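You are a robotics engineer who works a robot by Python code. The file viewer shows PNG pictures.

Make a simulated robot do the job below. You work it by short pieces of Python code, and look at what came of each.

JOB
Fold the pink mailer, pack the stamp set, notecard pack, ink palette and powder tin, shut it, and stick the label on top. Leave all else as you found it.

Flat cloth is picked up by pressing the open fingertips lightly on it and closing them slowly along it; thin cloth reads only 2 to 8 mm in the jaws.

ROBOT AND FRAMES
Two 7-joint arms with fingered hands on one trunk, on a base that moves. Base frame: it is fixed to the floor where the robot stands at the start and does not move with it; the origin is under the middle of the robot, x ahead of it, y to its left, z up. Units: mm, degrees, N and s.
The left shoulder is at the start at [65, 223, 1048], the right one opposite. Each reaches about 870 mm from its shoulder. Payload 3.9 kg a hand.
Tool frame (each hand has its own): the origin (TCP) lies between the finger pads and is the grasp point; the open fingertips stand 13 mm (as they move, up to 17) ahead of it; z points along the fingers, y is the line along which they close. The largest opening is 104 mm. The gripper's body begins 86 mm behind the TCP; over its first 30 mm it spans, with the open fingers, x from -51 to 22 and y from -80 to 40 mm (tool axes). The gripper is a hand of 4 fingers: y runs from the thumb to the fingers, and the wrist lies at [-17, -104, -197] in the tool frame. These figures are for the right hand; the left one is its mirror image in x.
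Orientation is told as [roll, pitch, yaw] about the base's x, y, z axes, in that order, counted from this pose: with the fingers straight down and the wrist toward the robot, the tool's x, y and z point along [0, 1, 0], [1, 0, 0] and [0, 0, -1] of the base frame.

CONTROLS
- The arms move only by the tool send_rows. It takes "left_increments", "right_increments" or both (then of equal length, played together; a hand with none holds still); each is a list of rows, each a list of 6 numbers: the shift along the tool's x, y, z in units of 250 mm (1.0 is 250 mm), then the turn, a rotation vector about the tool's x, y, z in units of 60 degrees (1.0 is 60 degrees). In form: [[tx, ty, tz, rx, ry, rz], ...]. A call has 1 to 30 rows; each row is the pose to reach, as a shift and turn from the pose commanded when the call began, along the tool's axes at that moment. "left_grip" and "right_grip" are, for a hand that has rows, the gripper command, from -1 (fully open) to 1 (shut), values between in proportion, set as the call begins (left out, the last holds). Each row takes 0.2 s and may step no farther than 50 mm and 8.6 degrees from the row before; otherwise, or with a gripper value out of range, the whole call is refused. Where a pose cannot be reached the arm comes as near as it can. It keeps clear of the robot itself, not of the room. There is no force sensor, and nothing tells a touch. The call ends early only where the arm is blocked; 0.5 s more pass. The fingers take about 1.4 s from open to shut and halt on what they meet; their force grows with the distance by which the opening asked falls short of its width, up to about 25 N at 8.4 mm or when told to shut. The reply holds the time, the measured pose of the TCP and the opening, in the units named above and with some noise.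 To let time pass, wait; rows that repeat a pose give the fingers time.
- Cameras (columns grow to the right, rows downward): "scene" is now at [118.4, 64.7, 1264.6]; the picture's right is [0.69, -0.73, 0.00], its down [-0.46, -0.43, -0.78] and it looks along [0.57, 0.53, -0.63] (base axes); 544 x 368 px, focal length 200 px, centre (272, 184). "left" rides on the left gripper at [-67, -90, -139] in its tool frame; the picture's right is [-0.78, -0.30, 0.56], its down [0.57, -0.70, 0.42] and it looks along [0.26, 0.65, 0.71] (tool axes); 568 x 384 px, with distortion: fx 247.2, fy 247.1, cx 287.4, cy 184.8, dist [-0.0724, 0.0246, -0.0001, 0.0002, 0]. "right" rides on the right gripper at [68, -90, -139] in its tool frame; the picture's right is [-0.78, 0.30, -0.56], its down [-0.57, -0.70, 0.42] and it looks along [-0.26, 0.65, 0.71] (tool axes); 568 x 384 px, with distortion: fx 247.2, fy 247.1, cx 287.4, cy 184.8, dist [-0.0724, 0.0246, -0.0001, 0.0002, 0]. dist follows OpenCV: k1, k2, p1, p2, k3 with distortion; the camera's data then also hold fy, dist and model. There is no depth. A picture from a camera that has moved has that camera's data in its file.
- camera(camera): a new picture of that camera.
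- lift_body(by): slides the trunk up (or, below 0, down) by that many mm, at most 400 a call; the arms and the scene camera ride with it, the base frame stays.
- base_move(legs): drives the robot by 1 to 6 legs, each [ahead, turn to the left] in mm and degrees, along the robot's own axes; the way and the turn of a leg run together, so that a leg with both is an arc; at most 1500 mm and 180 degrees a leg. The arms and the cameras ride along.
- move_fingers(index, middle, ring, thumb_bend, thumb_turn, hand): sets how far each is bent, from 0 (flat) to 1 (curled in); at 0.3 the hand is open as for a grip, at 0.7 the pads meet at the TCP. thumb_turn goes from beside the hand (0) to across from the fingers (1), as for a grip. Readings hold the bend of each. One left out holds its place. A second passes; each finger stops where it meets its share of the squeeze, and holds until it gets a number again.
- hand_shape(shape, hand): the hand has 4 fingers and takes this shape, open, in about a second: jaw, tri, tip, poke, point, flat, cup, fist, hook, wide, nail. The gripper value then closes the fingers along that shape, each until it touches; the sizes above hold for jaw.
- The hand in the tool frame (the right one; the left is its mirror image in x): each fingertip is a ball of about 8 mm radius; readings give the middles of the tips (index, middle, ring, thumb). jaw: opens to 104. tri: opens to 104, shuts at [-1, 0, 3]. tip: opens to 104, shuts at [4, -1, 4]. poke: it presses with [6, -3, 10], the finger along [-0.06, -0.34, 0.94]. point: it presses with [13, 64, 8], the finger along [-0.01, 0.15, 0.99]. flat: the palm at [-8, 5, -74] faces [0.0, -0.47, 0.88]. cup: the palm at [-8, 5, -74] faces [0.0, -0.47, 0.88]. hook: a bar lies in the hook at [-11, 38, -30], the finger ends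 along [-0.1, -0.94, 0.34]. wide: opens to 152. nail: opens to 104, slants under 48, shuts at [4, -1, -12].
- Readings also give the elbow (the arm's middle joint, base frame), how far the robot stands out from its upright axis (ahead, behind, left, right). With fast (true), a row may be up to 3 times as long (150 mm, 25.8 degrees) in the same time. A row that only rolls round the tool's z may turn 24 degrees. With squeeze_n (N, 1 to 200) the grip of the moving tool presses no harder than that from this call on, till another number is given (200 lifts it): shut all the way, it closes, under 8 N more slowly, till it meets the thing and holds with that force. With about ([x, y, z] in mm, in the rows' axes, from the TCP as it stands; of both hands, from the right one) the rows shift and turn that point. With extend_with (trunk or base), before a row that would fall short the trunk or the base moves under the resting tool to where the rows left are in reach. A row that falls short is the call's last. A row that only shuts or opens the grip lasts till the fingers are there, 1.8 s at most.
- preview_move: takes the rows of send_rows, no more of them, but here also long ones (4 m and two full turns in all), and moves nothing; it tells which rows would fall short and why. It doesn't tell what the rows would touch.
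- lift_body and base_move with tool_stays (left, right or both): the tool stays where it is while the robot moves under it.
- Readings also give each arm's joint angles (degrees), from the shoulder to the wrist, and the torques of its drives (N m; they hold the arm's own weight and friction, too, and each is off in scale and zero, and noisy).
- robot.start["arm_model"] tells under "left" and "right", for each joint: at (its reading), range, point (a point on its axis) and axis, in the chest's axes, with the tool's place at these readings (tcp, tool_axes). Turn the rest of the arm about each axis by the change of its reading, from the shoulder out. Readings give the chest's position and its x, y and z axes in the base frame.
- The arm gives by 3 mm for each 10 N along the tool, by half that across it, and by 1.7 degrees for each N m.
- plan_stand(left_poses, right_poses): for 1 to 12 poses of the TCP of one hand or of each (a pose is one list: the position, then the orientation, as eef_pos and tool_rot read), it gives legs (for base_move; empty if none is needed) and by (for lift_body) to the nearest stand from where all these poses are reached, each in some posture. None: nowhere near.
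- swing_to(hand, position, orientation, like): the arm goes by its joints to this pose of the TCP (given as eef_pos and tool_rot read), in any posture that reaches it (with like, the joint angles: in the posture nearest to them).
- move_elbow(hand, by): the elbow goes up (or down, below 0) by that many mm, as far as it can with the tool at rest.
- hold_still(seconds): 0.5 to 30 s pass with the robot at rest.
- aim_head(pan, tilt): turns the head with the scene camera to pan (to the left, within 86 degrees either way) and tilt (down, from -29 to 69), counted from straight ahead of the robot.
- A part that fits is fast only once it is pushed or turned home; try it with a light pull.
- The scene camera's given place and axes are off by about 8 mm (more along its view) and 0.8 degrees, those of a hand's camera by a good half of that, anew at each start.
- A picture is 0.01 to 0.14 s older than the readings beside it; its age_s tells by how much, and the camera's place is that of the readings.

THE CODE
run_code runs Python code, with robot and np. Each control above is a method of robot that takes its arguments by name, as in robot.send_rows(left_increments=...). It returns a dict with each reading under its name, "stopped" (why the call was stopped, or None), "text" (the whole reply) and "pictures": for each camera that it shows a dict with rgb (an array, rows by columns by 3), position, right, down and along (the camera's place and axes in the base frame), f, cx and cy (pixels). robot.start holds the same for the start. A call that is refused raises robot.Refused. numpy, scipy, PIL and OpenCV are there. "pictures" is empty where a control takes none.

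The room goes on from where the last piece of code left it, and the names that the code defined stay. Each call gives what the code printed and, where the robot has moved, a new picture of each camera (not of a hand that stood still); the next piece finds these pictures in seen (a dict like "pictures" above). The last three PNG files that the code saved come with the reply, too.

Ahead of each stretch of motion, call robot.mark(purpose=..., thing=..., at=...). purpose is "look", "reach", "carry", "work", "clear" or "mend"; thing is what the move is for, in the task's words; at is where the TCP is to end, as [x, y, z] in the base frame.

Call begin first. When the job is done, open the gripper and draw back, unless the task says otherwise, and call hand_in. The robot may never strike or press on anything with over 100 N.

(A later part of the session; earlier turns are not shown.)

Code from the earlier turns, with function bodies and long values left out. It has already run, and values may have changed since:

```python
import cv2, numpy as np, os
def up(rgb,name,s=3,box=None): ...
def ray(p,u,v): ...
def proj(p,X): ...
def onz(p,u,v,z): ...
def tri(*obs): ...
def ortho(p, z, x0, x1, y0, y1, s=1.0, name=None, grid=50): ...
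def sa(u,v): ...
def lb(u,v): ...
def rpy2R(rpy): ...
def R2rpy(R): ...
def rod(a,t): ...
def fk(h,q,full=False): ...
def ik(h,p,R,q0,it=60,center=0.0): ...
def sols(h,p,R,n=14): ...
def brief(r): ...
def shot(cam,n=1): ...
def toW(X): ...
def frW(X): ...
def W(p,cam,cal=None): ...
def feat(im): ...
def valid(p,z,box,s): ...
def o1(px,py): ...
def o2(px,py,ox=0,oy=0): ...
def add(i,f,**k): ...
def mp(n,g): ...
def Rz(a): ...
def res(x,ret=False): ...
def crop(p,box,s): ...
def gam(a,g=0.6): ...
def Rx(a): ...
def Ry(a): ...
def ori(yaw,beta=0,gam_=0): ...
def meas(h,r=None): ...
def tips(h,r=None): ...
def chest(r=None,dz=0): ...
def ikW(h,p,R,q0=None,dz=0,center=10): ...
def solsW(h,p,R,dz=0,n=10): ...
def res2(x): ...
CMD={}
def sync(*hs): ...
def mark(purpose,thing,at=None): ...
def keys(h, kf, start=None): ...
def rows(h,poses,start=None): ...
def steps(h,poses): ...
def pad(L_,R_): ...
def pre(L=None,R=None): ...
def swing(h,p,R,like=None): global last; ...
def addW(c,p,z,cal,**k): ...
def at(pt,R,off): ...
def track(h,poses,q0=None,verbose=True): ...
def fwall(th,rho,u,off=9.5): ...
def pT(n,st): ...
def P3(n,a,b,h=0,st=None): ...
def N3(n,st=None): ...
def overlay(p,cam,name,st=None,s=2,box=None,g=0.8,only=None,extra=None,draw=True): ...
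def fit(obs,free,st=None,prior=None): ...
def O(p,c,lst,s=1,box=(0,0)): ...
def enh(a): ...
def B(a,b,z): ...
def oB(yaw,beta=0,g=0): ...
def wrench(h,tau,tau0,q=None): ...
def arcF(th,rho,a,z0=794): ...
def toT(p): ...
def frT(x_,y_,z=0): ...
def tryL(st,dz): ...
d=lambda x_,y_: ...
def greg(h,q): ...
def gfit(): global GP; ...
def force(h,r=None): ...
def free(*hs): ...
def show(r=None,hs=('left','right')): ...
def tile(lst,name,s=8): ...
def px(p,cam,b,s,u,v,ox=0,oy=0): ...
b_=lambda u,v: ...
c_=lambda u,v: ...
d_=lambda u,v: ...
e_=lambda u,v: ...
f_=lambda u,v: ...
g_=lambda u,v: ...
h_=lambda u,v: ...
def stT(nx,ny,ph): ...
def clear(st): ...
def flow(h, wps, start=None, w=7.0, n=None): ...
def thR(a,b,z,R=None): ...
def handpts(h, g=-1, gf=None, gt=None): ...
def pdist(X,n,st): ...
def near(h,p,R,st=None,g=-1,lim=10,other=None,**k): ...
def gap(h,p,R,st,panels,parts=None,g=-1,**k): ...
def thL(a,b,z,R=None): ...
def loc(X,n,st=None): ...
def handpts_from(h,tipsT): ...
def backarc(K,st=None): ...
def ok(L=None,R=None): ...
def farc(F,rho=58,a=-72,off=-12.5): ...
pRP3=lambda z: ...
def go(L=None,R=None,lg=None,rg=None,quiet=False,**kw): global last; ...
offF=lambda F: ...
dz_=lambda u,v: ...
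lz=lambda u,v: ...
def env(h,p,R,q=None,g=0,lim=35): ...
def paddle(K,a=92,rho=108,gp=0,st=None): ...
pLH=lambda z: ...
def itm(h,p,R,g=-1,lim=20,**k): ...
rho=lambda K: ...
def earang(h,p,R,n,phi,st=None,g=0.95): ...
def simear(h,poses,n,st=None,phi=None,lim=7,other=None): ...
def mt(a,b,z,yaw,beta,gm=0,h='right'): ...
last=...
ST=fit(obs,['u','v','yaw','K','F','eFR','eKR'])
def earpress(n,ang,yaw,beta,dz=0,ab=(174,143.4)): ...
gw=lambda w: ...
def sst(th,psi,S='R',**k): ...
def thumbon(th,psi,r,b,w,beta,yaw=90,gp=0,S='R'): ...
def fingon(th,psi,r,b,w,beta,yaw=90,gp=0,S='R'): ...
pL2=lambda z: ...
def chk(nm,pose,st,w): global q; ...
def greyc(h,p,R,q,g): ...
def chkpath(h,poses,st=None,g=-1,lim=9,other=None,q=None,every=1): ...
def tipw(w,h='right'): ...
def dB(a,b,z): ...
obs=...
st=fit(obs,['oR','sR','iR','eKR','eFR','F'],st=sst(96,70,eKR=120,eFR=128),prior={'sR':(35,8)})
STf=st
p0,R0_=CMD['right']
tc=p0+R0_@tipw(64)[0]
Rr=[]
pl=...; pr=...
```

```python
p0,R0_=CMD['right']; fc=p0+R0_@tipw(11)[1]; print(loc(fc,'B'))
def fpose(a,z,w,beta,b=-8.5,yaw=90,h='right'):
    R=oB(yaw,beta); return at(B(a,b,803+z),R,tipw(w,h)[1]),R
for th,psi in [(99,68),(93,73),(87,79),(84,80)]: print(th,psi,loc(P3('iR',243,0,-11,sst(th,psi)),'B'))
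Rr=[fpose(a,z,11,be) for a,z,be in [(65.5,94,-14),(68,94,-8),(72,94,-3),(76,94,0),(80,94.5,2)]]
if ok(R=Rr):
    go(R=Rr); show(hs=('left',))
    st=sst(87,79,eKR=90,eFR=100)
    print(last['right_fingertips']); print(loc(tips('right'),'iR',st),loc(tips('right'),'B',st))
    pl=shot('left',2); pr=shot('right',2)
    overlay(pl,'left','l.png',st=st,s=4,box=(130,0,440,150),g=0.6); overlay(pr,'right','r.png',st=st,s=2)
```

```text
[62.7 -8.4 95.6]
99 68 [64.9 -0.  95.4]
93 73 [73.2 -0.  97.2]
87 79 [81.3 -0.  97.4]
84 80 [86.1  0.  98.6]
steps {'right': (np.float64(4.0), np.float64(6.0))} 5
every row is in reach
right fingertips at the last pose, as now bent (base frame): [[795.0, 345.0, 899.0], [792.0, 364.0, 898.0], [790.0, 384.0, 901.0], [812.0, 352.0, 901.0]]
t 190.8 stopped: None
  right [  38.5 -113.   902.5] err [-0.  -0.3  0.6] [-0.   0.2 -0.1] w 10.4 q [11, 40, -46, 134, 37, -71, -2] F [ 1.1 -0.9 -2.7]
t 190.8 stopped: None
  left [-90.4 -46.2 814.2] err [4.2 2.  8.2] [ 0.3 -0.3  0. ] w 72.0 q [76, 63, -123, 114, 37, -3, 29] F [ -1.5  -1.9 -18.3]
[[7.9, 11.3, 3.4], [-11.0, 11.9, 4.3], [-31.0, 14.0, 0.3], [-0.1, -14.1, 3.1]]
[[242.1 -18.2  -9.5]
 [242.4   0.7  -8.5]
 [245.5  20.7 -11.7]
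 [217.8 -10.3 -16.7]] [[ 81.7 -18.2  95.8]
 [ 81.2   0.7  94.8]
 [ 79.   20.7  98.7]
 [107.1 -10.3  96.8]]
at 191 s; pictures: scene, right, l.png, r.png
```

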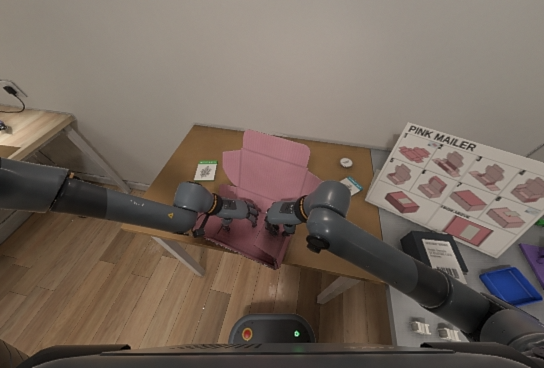

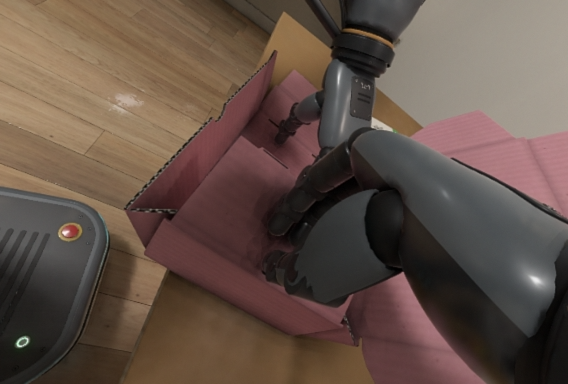

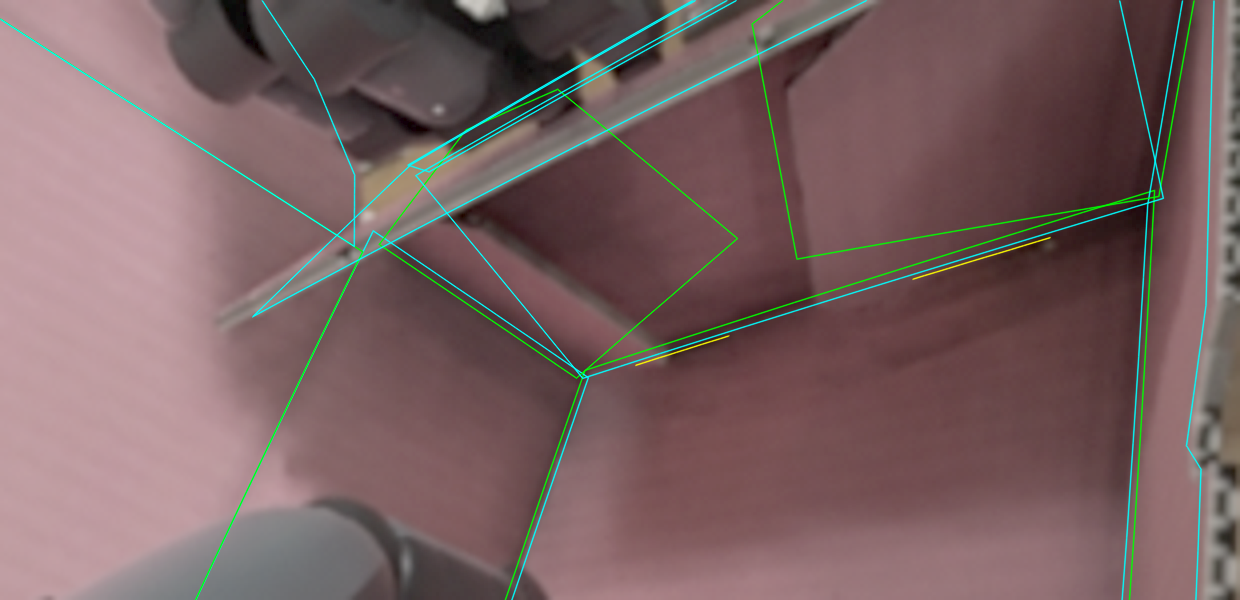

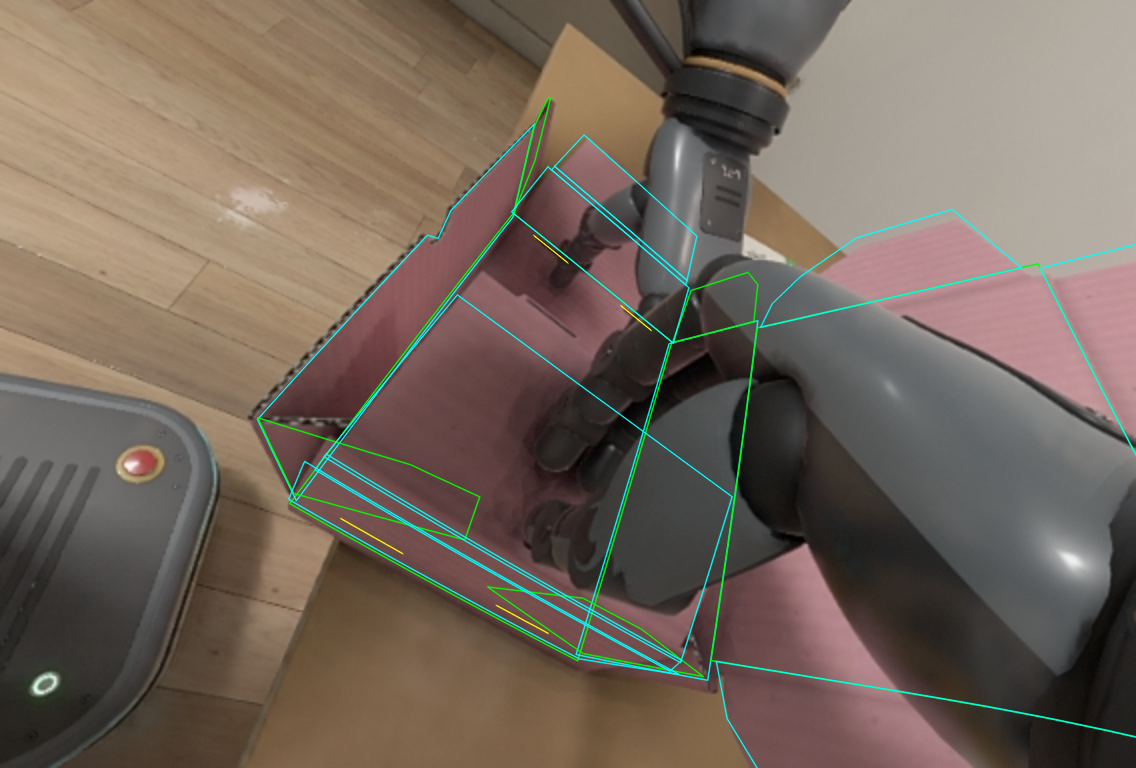

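```python
obs=O(pl,'left',[('iR',(272.5,73.3,-1.5),(220,322)),('eKR',(193,82),(668,358)),('eFR',(193,-135),(787,90)),('eFR',(193,-82),(815,305))],s=4,box=(130,0))
obs+=O(pr,'right',[('iR',(272.5,-73.3,-3),(480,272)),('oR',(194,-80.5,-3),(318,445)),('F',(117.5,-151.3,-3),(250,415))],s=2)
STf=fit(obs,['oR','sR','iR','eKR','eFR','F'],st=sst(92,75,eKR=115,eFR=115),prior={'sR':(35,8)})
print(loc(tips('right'),'iR',STf))
for th,psi in [(91,78),(91,90),(91,105),(91,120),(90,135),(90,150),(90,165),(90,180)]: print(th,psi,loc(P3('iR',201+37,0,-11,sst(th,psi)),'B'))
```

```text
{'oR': (94.2, 0.4), 'sR': (33.8, 7.1), 'iR': (34.0, 7.5), 'eKR': (117.1, 1.0), 'eFR': (117.1, 1.4), 'F': (71.5, 0.7)} res [-1.5, 0.5, 3.7, 0.9, -3.7, -0.4, -0.5, 4.7, -3.1, -0.1, -0.6, -0.2, -1.6, -0.5, -0.1]
[[233.6 -18.2  -9.8]
 [233.8   0.7  -8.7]
 [237.1  20.7 -11.8]
 [209.8 -10.3 -18.7]]
91 78 [79.7 -0.  94.2]
91 90 [76.5 -0.  86.2]
91 105 [74.9  0.  75.6]
91 120 [76. -0. 65.]
90 135 [80.7  0.  55.7]
90 150 [86.5 -0.  47. ]
90 165 [94.3  0.  40.1]
90 180 [103.5  -0.   35.5]
at 191 s; pictures: none, as the robot has not moved
```

```python
Rr=[fpose(a,z,w,2) for a,z,w in [(80,93.5,25),(80,92,39),(80,89,50),(80,85,50),(79.5,80,50),(79,75,50),(79,70,50)]]
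if ok(R=Rr):
    go(R=Rr,rg=gw(50)); show(hs=('left',))
    st=sst(91,112,eKR=100,eFR=105,F=84,K=84)
    print(last['right_fingertips']); print(loc(tips('right'),'iR',st),loc(tips('right'),'B',st))
    pl=shot('left',2); pr=shot('right',2)
    overlay(pl,'left','l.png',st=st,s=4,box=(130,0,440,150),g=0.6); overlay(pr,'right','r.png',st=st,s=2)
```

```text
steps {'right': (np.float64(7.1), np.float64(0.0))} 7
every row is in reach
right fingertips at the last pose, as now bent (base frame): [[811.0, 346.0, 874.0], [809.0, 365.0, 874.0], [808.0, 385.0, 877.0], [837.0, 355.0, 875.0]]
t 192.7 stopped: None
  right [  51.4 -118.6  895.1] err [-4.3  0.9 17.1] [ 1.3  2.9 -0.1] w 50.5 q [6, 43, -44, 135, 39, -66, -5] F [ -1.9   2.  -40.5]
t 192.7 stopped: None
  left [-91.  -46.5 814.3] err [3.6 1.8 8.3] [ 0.7 -0.6  0.1] w 70.3 q [75, 63, -122, 113, 36, -3, 29] F [ -1.8  -5.3 -15.2]
[[9.9, 32.8, 4.4], [-11.0, 31.9, 4.6], [-31.6, 32.7, 0.6], [-1.0, -34.6, 3.2]]
[[231.9 -20.  -27.7]
 [231.1   0.9 -27.2]
 [230.2  21.5 -31.1]
 [169.9  -9.2  -1.2]] [[ 74.1 -20.   88.4]
 [ 75.1   0.9  88.2]
 [ 74.4  21.5  92.2]
 [141.6  -9.2  88.2]]
at 193 s; pictures: scene, right, l.png, r.png
```

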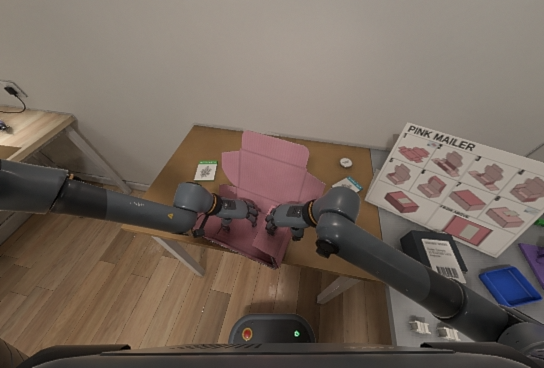

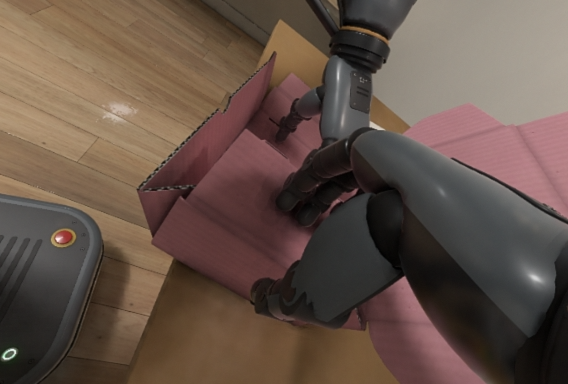

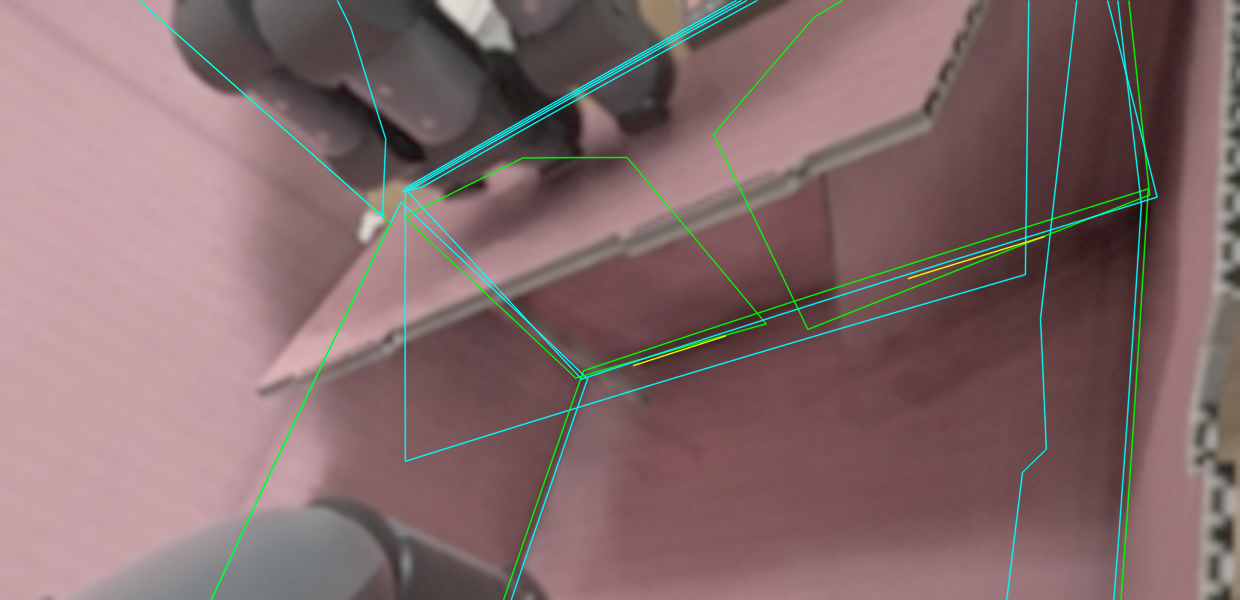

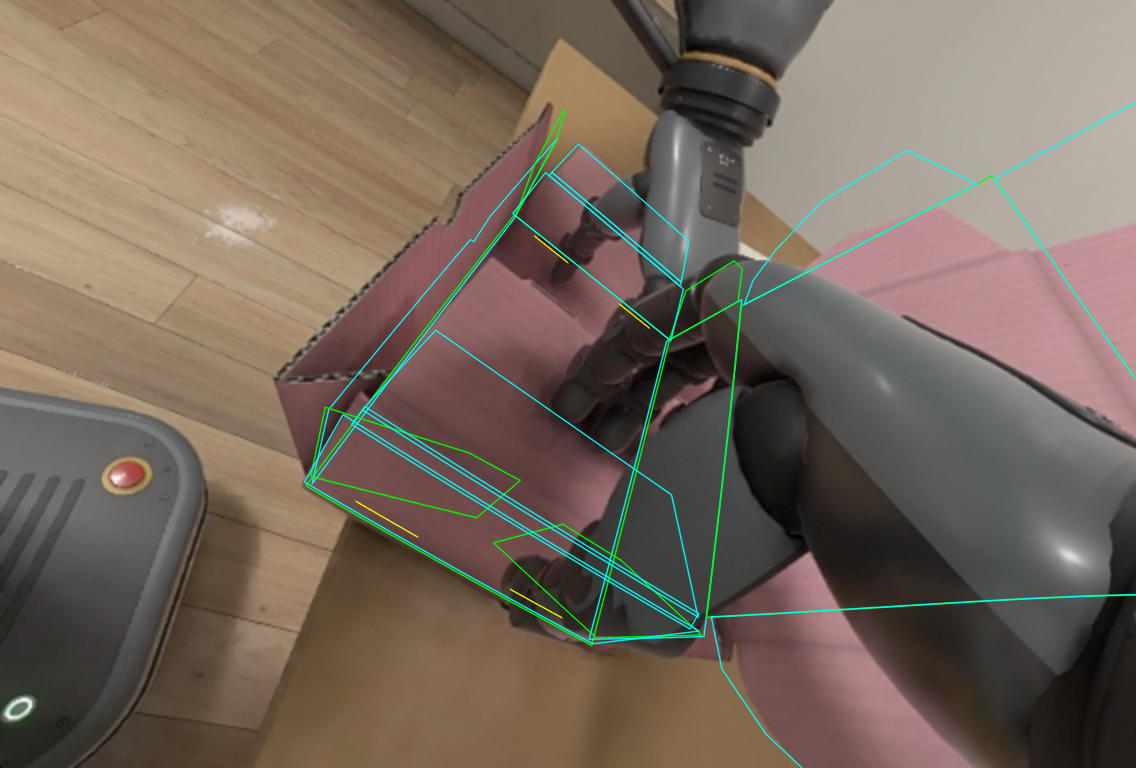

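```python
for th,psi in [(96,72),(88,68),(88,62)]: print(th,psi,loc(P3('iR',201+33,0,-11,sst(th,psi)),'B'))
Rr=[fpose(a,z,50,2) for a,z in [(78,80),(77,90),(78,97),(82,100),(86,100.5),(89,100)]]
mark('mend','ease the jammed right inner wall',Rr[-1][0])
if ok(R=Rr):
    go(R=Rr); show(hs=('left',))
    st=sst(88,64,eKR=95,eFR=105)
    print(last['right_fingertips']); print(loc(tips('right'),'iR',st),loc(tips('right'),'B',st))
    pl=shot('left',2); pr=shot('right',2); ps=shot('scene',3)
    overlay(pl,'left','l.png',st=st,s=4,box=(130,0,440,150),g=0.6); overlay(pr,'right','r.png',st=st,s=2); overlay(ps,'scene','s.png',st=st,s=4,box=(150,90,440,310))
```

```text
96 72 [77.3 -0.  93.5]
88 68 [ 92.6  -0.  100.5]
88 62 [ 95.4   0.  103.3]
steps {'right': (np.float64(10.0), np.float64(0.0))} 6
every row is in reach
right fingertips at the last pose, as now bent (base frame): [[800.0, 344.0, 903.0], [800.0, 365.0, 903.0], [799.0, 386.0, 907.0], [866.0, 356.0, 906.0]]
t 194.4 stopped: None
  right [  64.8 -122.6  908.5] err [-0.1  0.9  0.5] [ 0.1  0.3 -0.1] w 50.4 q [7, 45, -43, 138, 40, -70, -4] F [-0.5 -0.7 -2.1]
t 194.4 stopped: None
  left [-90.4 -46.2 814.3] err [4.2 2.  8.3] [ 0.1 -0.2  0. ] w 73.9 q [76, 63, -123, 114, 37, -3, 29] F [ -2.1  -2.5 -17.4]
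[[9.9, 32.1, 3.9], [-11.3, 32.9, 3.5], [-31.6, 32.7, 0.6], [0.1, -34.0, 3.5]]
[[238.1 -18.3  -6.9]
 [238.9   2.9  -6.8]
 [240.2  23.2  -9.5]
 [180.8  -8.6 -40. ]] [[ 88.9 -18.3 100.6]
 [ 88.1   2.9 101. ]
 [ 88.2  23.2 103.9]
 [154.9  -8.6 103. ]]
at 194 s; pictures: scene, right, left, l.png, r.png, s.png
```

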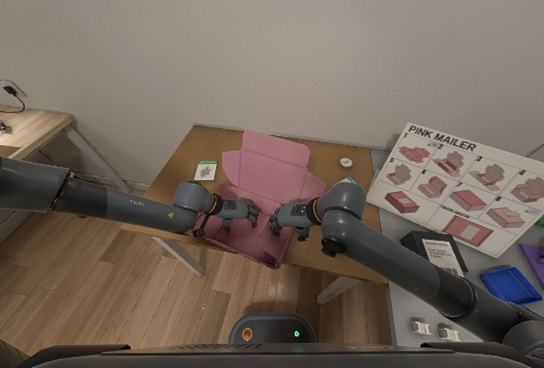

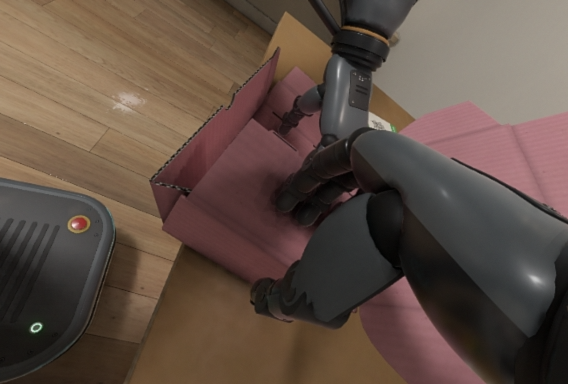

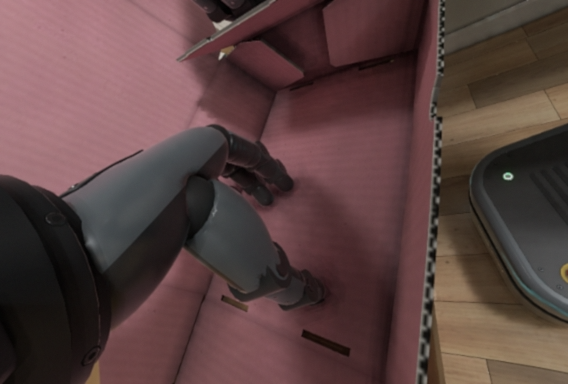

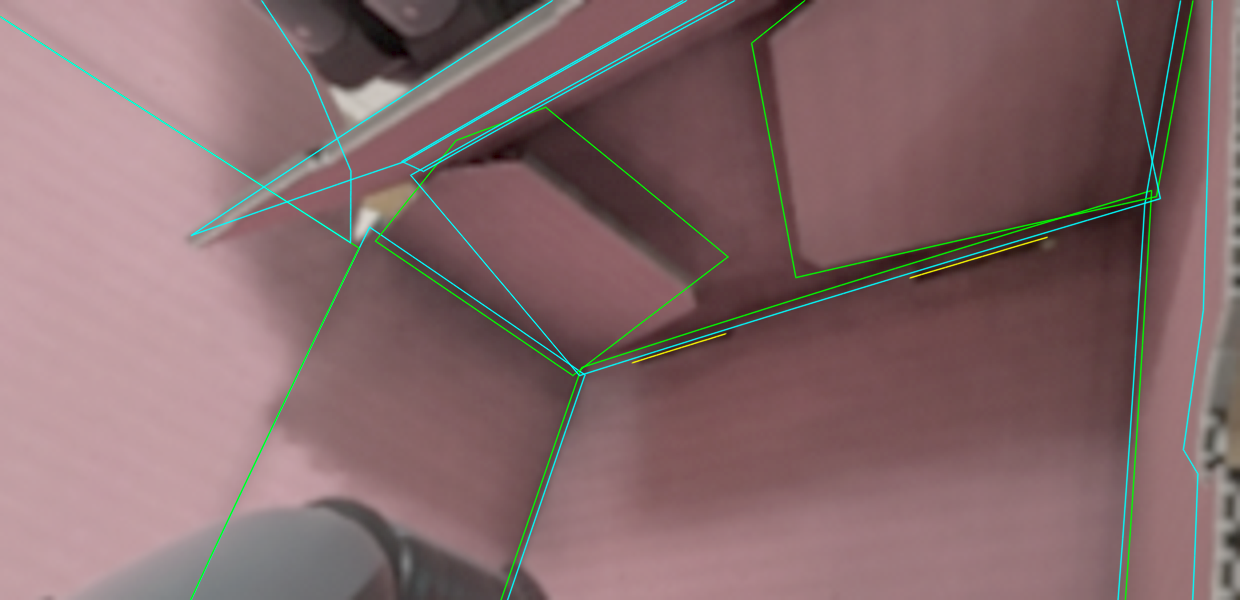

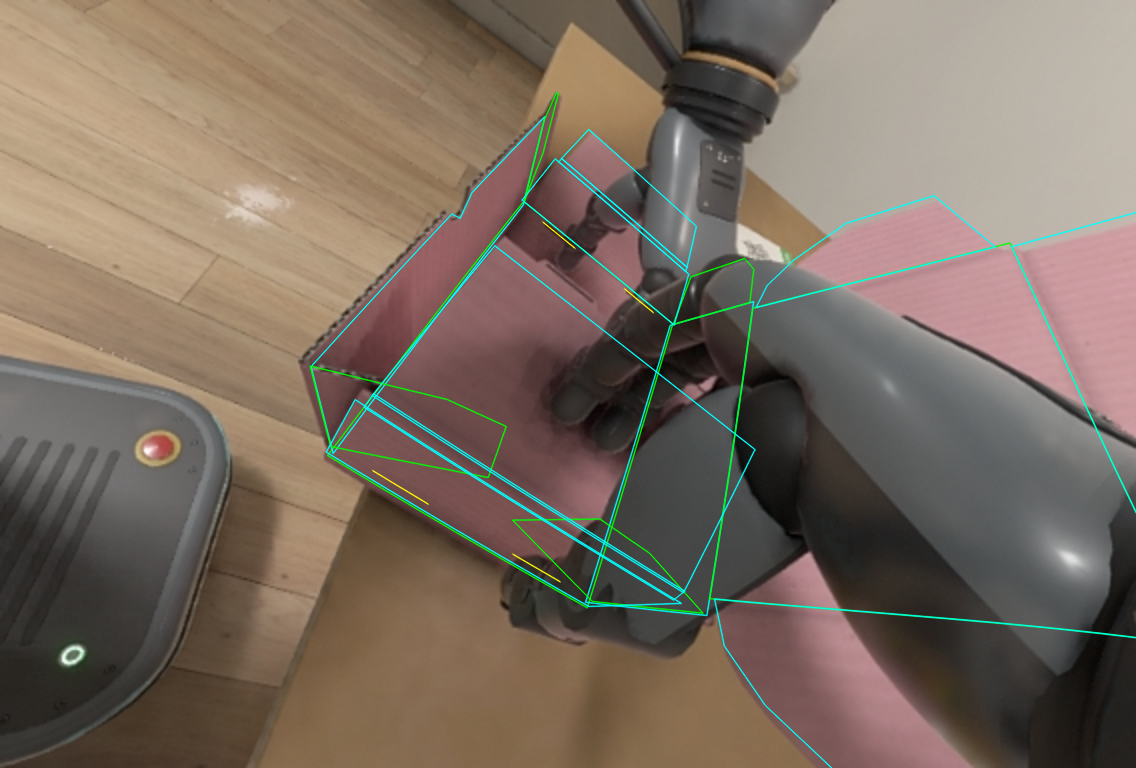

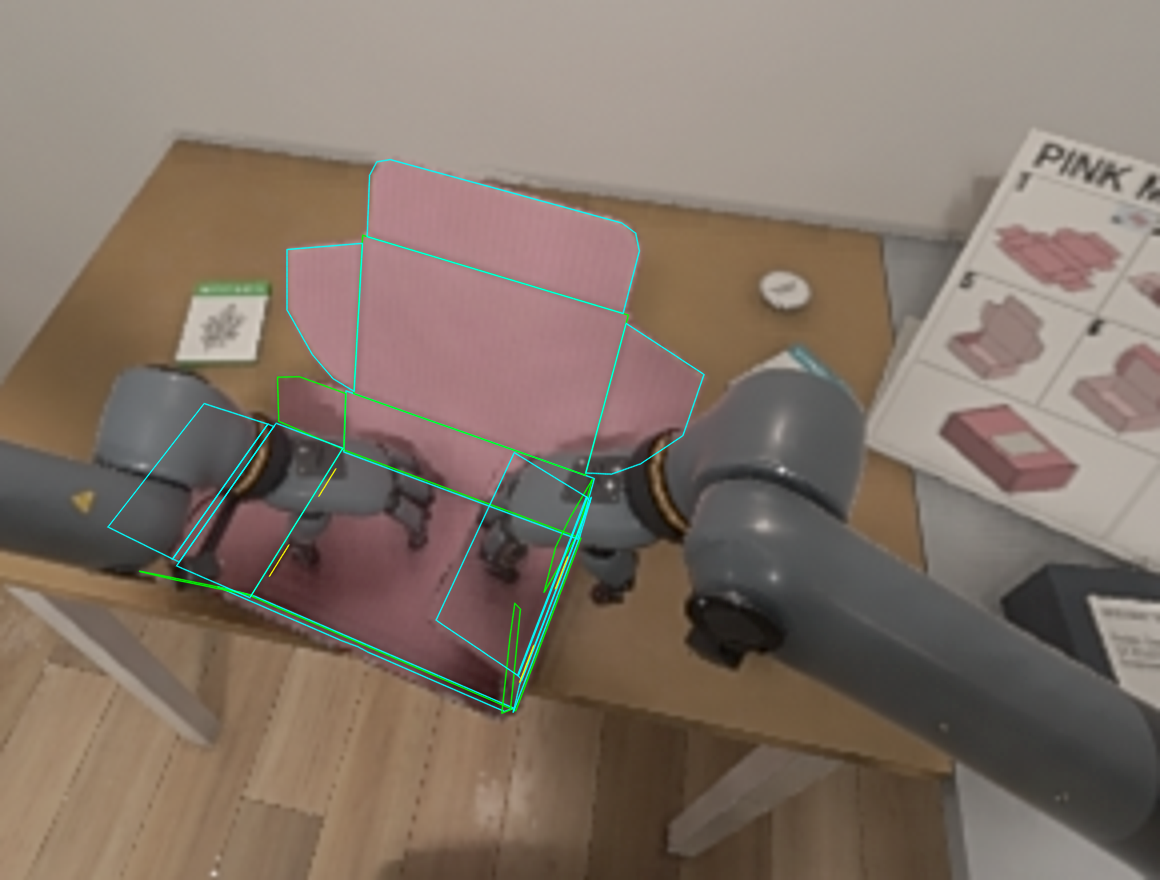

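```python
ST.update(F=71,K=71,oR=88,sR=33,iR=33,eKR=103,eFR=104)
LI=np.array([-11.6,44.6,4.1])
def lhook(K,gp=0,up_=0,yaw=-30,beta=-5,a=-150,bb=262):
    st=dict(ST,K=K); R=oB(yaw,beta); return at(P3('dL',a,bb,-11-gp,st)+[0,0,up_],R,LI),R
for K in (71,80,91):
    p,R=lhook(K); print(K,loc(p,'B'),near('left',p,R,st=dict(ST,K=K),g=-0.4,lim=20))
pl0,Rl0=CMD['left']
L=flow('left',[(pl0+[3,0,24],Rl0,12),(B(-105,10,935),oB(-44,0),40),(B(-165,70,1028),oB(-34,-3),40),(lhook(71,20,38)[0],oB(-30,-5),30),(*lhook(71,14,0),20)])
n1=len(L)
L2=[lhook(K,g_) for K,g_ in [(71,5),(74,1),(78,0),(82,0),(86,0),(89,0),(92,0)]]
chkpath('left',L+L2,st=[ST]*n1+[dict(ST,K=K) for K in (71,74,78,82,86,89,92)],g=-0.4,lim=14,other=(*meas('right'),gw(50)))
print(near('right',*meas('right'),st=dict(ST,K=92),g=gw(50),lim=25))
ok(L=L+L2)
```

```text
71 [-183.4  111.9  169.4] idx/dL-:-8 idxP/dL+:4 mid/dL-:7 midP/dL-:15
80 [-183.4   84.3  177.6] idx/dL-:-5 idxP/dL-:5 mid/dL-:10 midP/dL-:17
91 [-183.4   49.5  181.7] idx/dL-:-0 idxP/dL-:8 mid/dL-:13
0 [-53  -4   6] [75, 62, -123, 113, 37, -3, 29] idx/B+:-5 mid/B+:-5 rng/B+:-2 th/B+:-3 idx/table:-2 mid/table:-2 rng/table:1 th/table:-0   
1 [-52  -4  15] [77, 63, -124, 114, 38, -3, 29] idx/B+:3 mid/B+:3 rng/B+:6 th/B+:5 idx/table:6 mid/table:6 rng/table:9 th/table:8   
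2 [-52  -4  27] [80, 64, -125, 116, 39, -3, 29]    
3 [-63  -2  54] [85, 67, -128, 119, 41, -3, 30]    
4 [-85   2  95] [99, 70, -138, 123, 47, 1, 31]    
5 [-105   10  132] [114, 68, -145, 127, 85, 0, 3]    
6 [-121   21  162] [104, 80, -125, 126, 106, -16, -19]    
7 [-138   35  193] [103, 83, -119, 124, 111, -22, -21]    
8 [-154   52  216] [103, 84, -114, 121, 115, -25, -22]    
9 [-165   70  225] [101, 83, -112, 117, 115, -26, -21]    
10 [-174   94  221] [98, 80, -109, 112, 117, -26, -22]    
11 [-182  119  212] [95, 75, -106, 106, 118, -26, -23] idx/dL-:10   
12 [-186  130  200] [92, 73, -104, 103, 117, -24, -22] idx/dL-:12   
13 [-186  130  185] [90, 73, -104, 103, 116, -23, -22] idx/dL-:10   
14 [-185  125  165] [87, 72, -104, 103, 113, -21, -21] idx/dL-:5 idxP/dL-:7   
15 [-184  116  168] [87, 74, -104, 105, 111, -21, -20] idx/dL-:-3 idxP/dL-:4 mid/dL-:11   
16 [-184  104  172] [88, 77, -104, 109, 109, -21, -18] idx/dL-:-6 idxP/dL-:4 mid/dL-:9   
17 [-183   91  176] [88, 79, -104, 112, 107, -21, -17] idx/dL-:-6 idxP/dL-:5 mid/dL-:9   
18 [-183   78  179] [87, 82, -104, 115, 106, -21, -16] idx/dL-:-4 idxP/dL-:6 mid/dL-:11   
19 [-183   65  181] [87, 84, -104, 117, 104, -21, -15] idx/dL-:-2 idxP/dL-:6 mid/dL-:12   
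20 [-183   56  181] [86, 86, -104, 119, 103, -21, -14] idx/dL-:-1 idxP/dL-:7 mid/dL-:13   
21 [-183   46  182] [85, 88, -103, 121, 102, -21, -14] idx/dL-:0 idxP/dL-:8 mid/dL-:14   
idx/eFR+:21 idx/iR-:-3 idxP/iR-:24 mid/iR-:-3 midP/iR-:24 rng/iR-:-0
steps {'left': (np.float64(47.1), np.float64(2.7))} 22
every row is in reach
left fingertips at the last pose, as now bent (base frame): [[559.0, 439.0, 984.0], [539.0, 450.0, 985.0], [520.0, 461.0, 988.0], [506.0, 367.0, 977.0]]
at 194 s; pictures: scene
```

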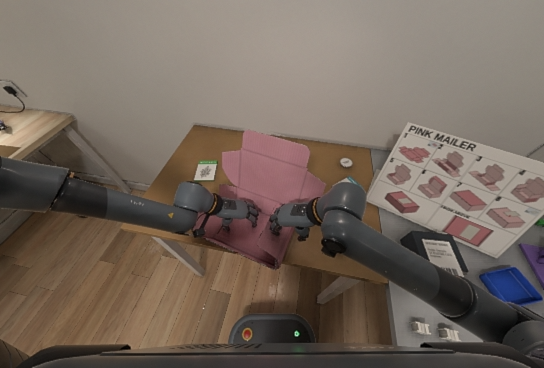

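```python
mark('mend','pull the lid and back wall of the mailer upright',L2[-1][0])
go(L=L); 
ps=shot('scene',2); pr=shot('right',1); pl=shot('left',1)
overlay(pl,'left','l.png',s=2); overlay(pr,'right','r.png',s=2); overlay(ps,'scene','s.png',s=4,box=(150,90,440,310))
```

```text
t 198.5 stopped: None
  left [-159.9  123.1  967. ] err [ 1.2 -0.2 -0.6] [-0.4 -0.   0.2] w 72.2 q [92, 70, -124, 91, -9, 19, 100] F [ 1.  -0.3 -1.3]
at 199 s; pictures: scene, left, l.png, r.png, s.png
```

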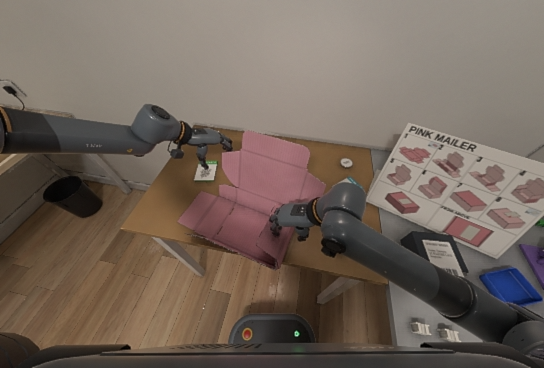

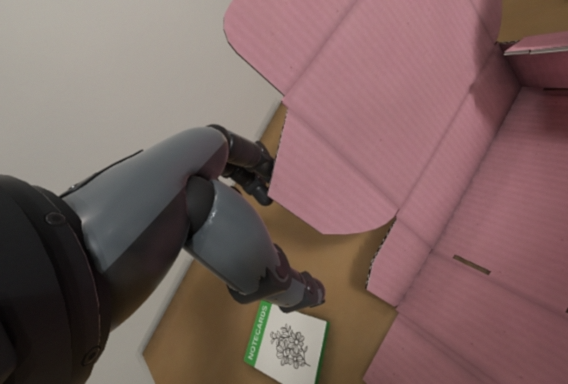

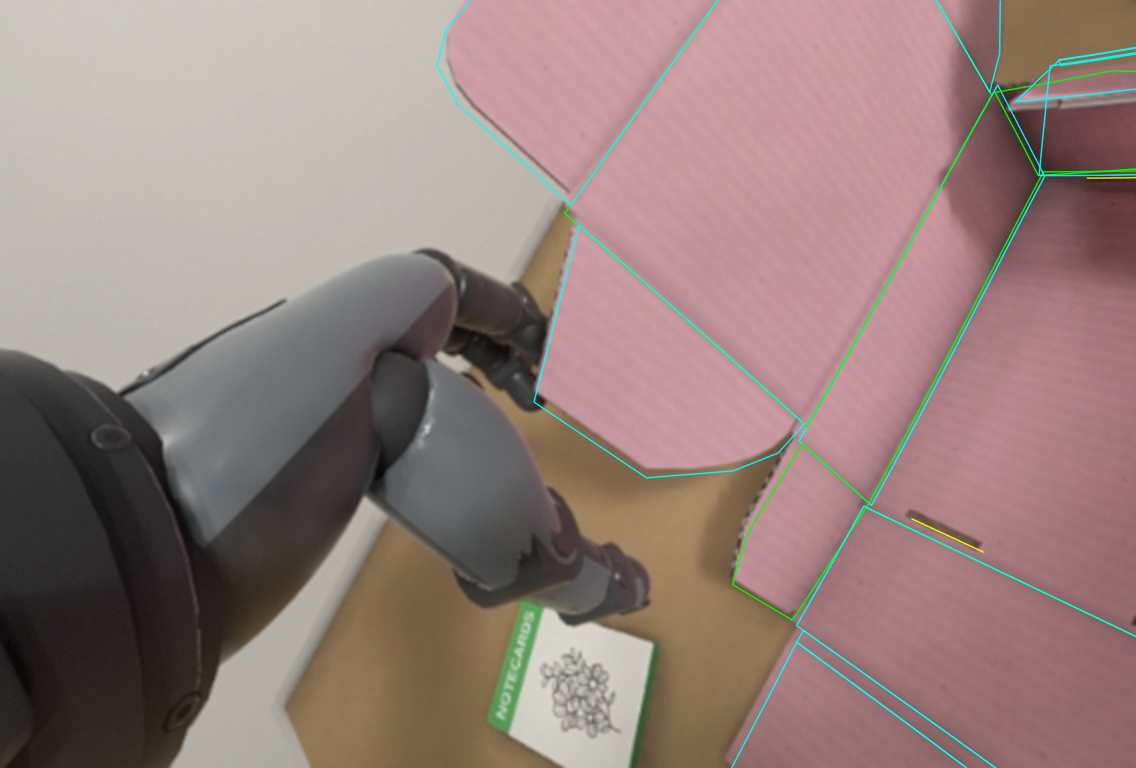

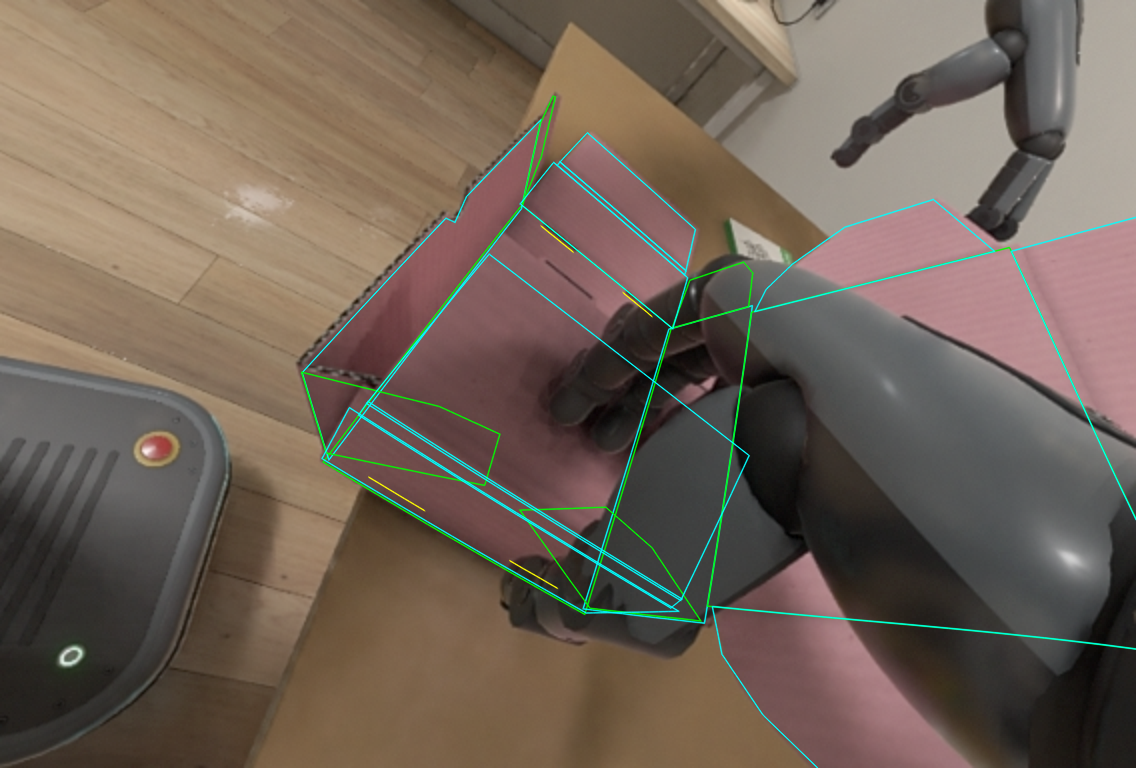

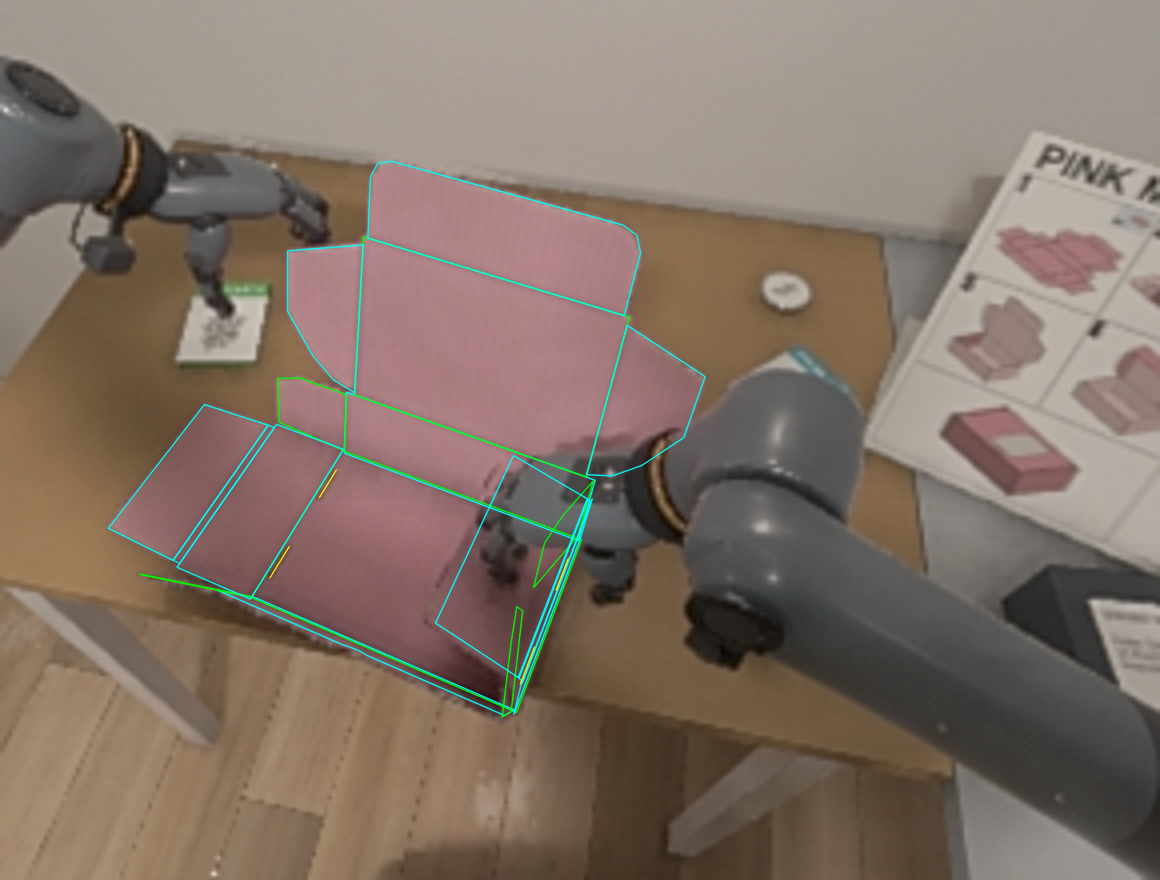

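```python
if ok(L=L2): go(L=L2); show(hs=('right',))
st=dict(ST,K=90)
ps=shot('scene',2); pr=shot('right',1); pl=shot('left',1)
overlay(pl,'left','l.png',st=st,s=2); overlay(pr,'right','r.png',st=st,s=2); overlay(ps,'scene','s.png',st=st,s=4,box=(150,90,440,310))
```

```text
steps {'left': (np.float64(13.8), np.float64(0.0))} 7
every row is in reach
left fingertips at the last pose, as now bent (base frame): [[559.0, 439.0, 984.0], [539.0, 450.0, 984.0], [520.0, 461.0, 988.0], [505.0, 366.0, 977.0]]
t 200.4 stopped: None
  left [-190.1   50.6  984.2] err [ 1.  -0.1 -0.5] [-0.2 -0.5  0.3] w 71.8 q [98, 85, -130, 107, -17, 17, 101] F [ 2.2 -0.2 -2.2]
t 200.4 stopped: None
  right [  63.5 -121.5  907.8] err [-1.4  2.  -0.2] [-0.   0.2  0. ] w 50.1 q [7, 44, -43, 138, 40, -70, -4] F [-0.5 -0.6 -1.7]
at 200 s; pictures: scene, left, l.png, r.png, s.png
```

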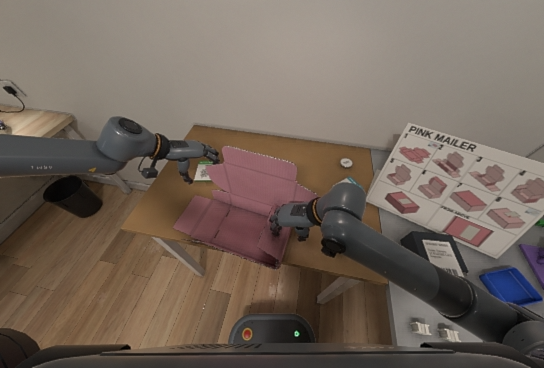

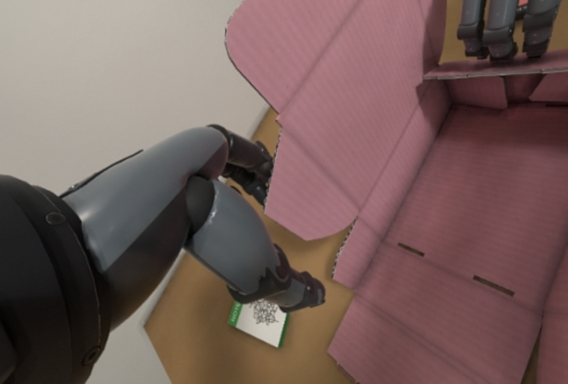

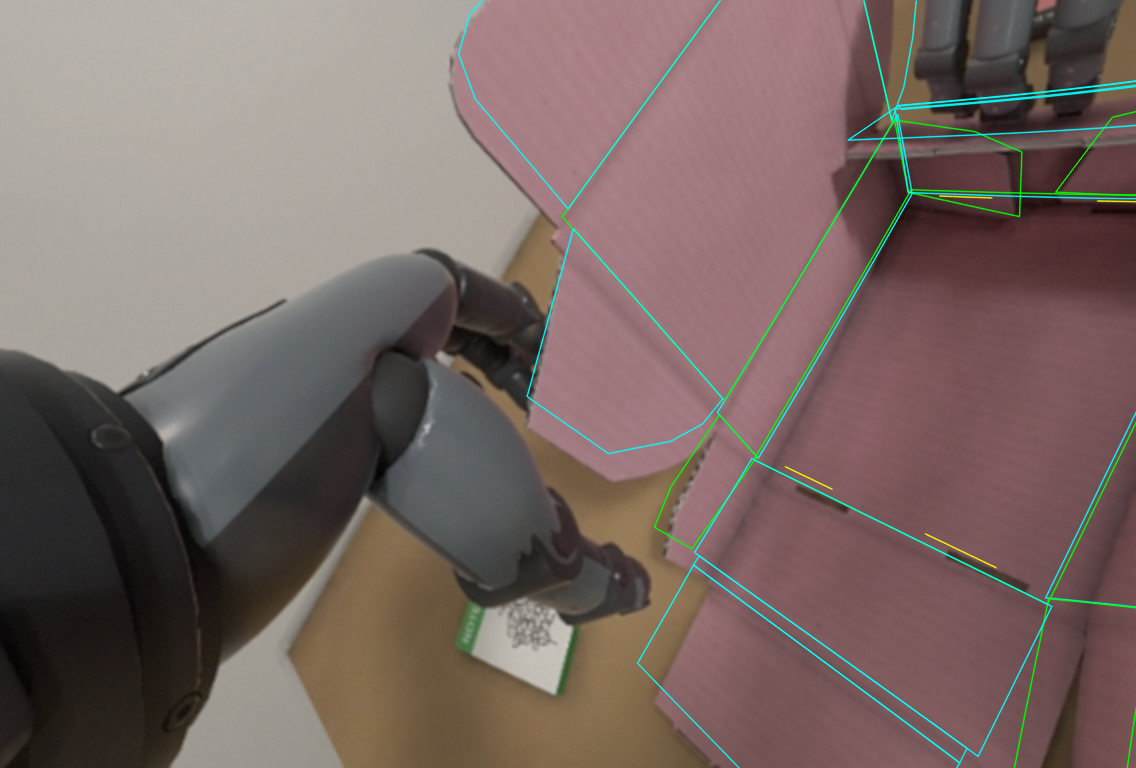

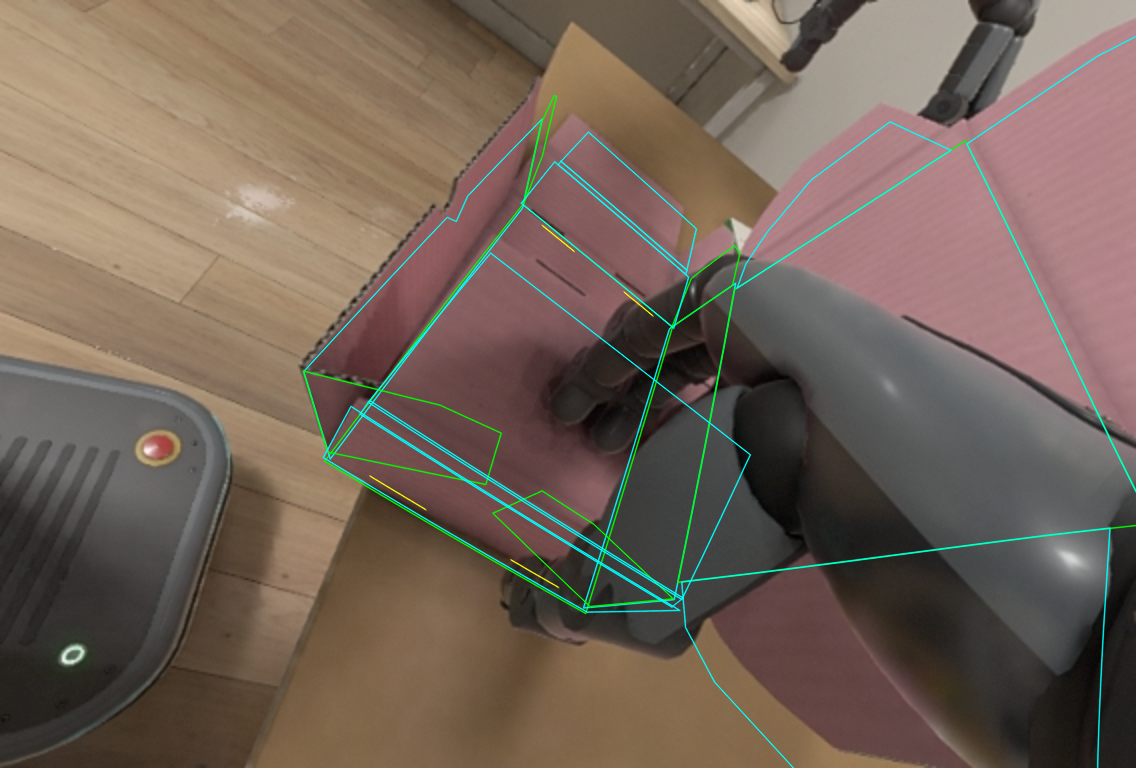

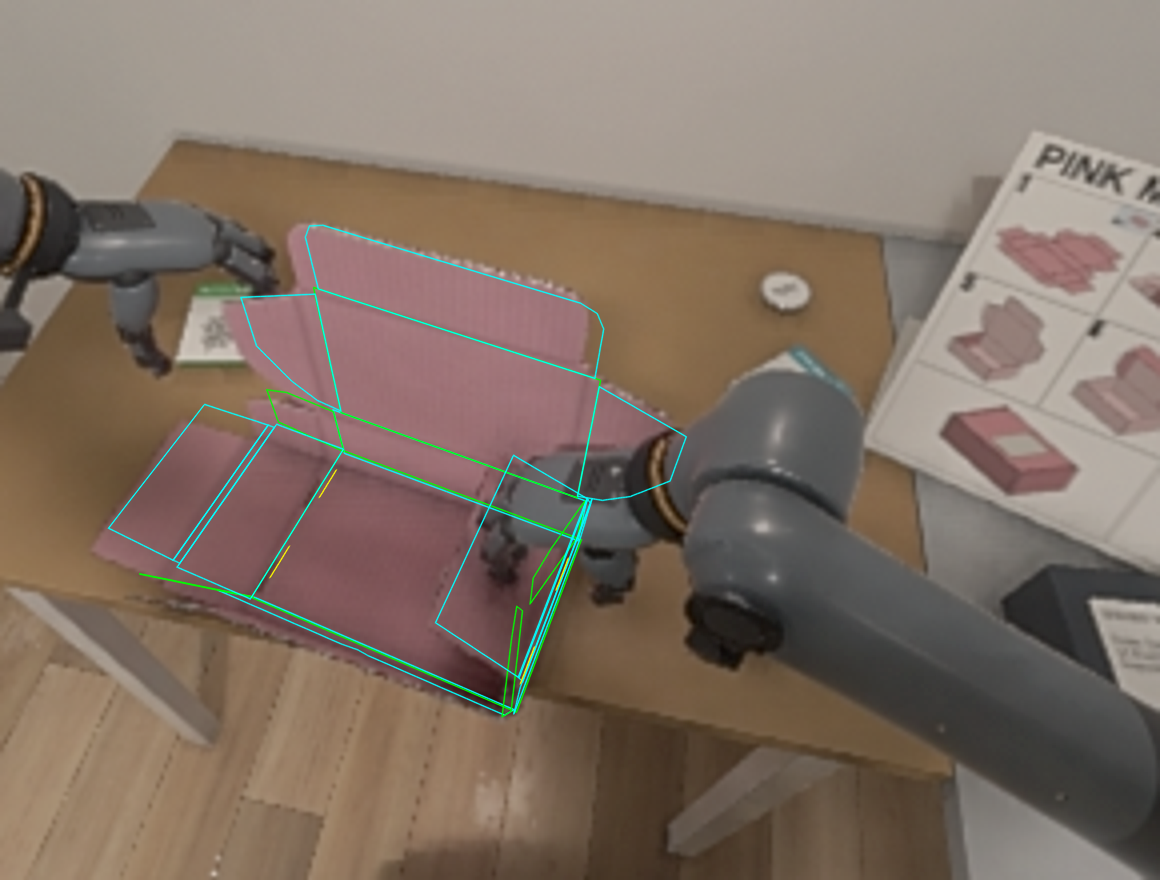

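```python
obs=O(pl,'left',[('B',(-115,42),(822,498)),('B',(-115,-42),(988,570)),('iL',(-272.5,73.3),(655,700)),('eKL',(-193,135),(667,555)),('dL',(-174,278),(531,420)),('dL',(-174,221),(615,481)),('D',(-109.5,306),(553,240)),('iR',(272.5,73.3,-1.5),(847,157)),('eKR',(193,82),(1013,215))],s=2)
obs+=O(ps,'scene',[('iL',(-272.5,-73.3),(92,550)),('iL',(-272.5,73.3),(187,423)),('T',(-100,369),(290,232)),('T',(100,369),(583,300))],s=4,box=(150,90))
obs+=O(pr,'right',[('F',(117.5,-151.3,-3),(303,368)),('F',(0,-141.7),(443,208)),('iR',(272.5,-73.3,-3),(497,238))],s=2)
st=fit(obs,['u','v','yaw','K','D','F','dL','oR','sR','iR','eKR','ry'],st=dict(ST,K=89),prior={'sR':(33,3),'oR':(88,1),'ry':(0,.3),'D':(0,1)})
overlay(pl,'left','l.png',st=st,s=2); overlay(pr,'right','r.png',st=st,s=2)
print(loc(tips('right'),'iR',st))
```

```text
{'u': (-49.7, 0.5), 'v': (-70.2, 0.6), 'yaw': (-20.7, 0.2), 'K': (86.5, 0.8), 'D': (0.5, 1.0), 'F': (72.1, 1.3), 'dL': (10.0, 1.2), 'oR': (90.3, 0.8), 'sR': (33.6, 3.0), 'iR': (31.4, 3.5), 'eKR': (103.2, 2.0), 'ry': (-0.1, 0.2)} res [-0.0, -0.5, -0.5, -0.6, -0.1, 0.5, -1.8, -0.2, -1.0, 3.5, 0.4, 0.6, 0.5, -0.1, -1.0, -0.5, 2.4, 1.5, -0.1, -0.3, -0.8, -1.1, 0.8, -2.0, 0.3, -0.5, -2.3, 0.5, 2.0, 2.9, -4.7, 0.2, 0.2, 2.3, -0.5, 0.5]
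[[232.4 -15.5 -10.4]
 [231.4   5.3 -11.4]
 [231.5  25.5 -14.5]
 [172.2  -9.8 -40.8]]
at 200 s; pictures: l.png, r.png
```

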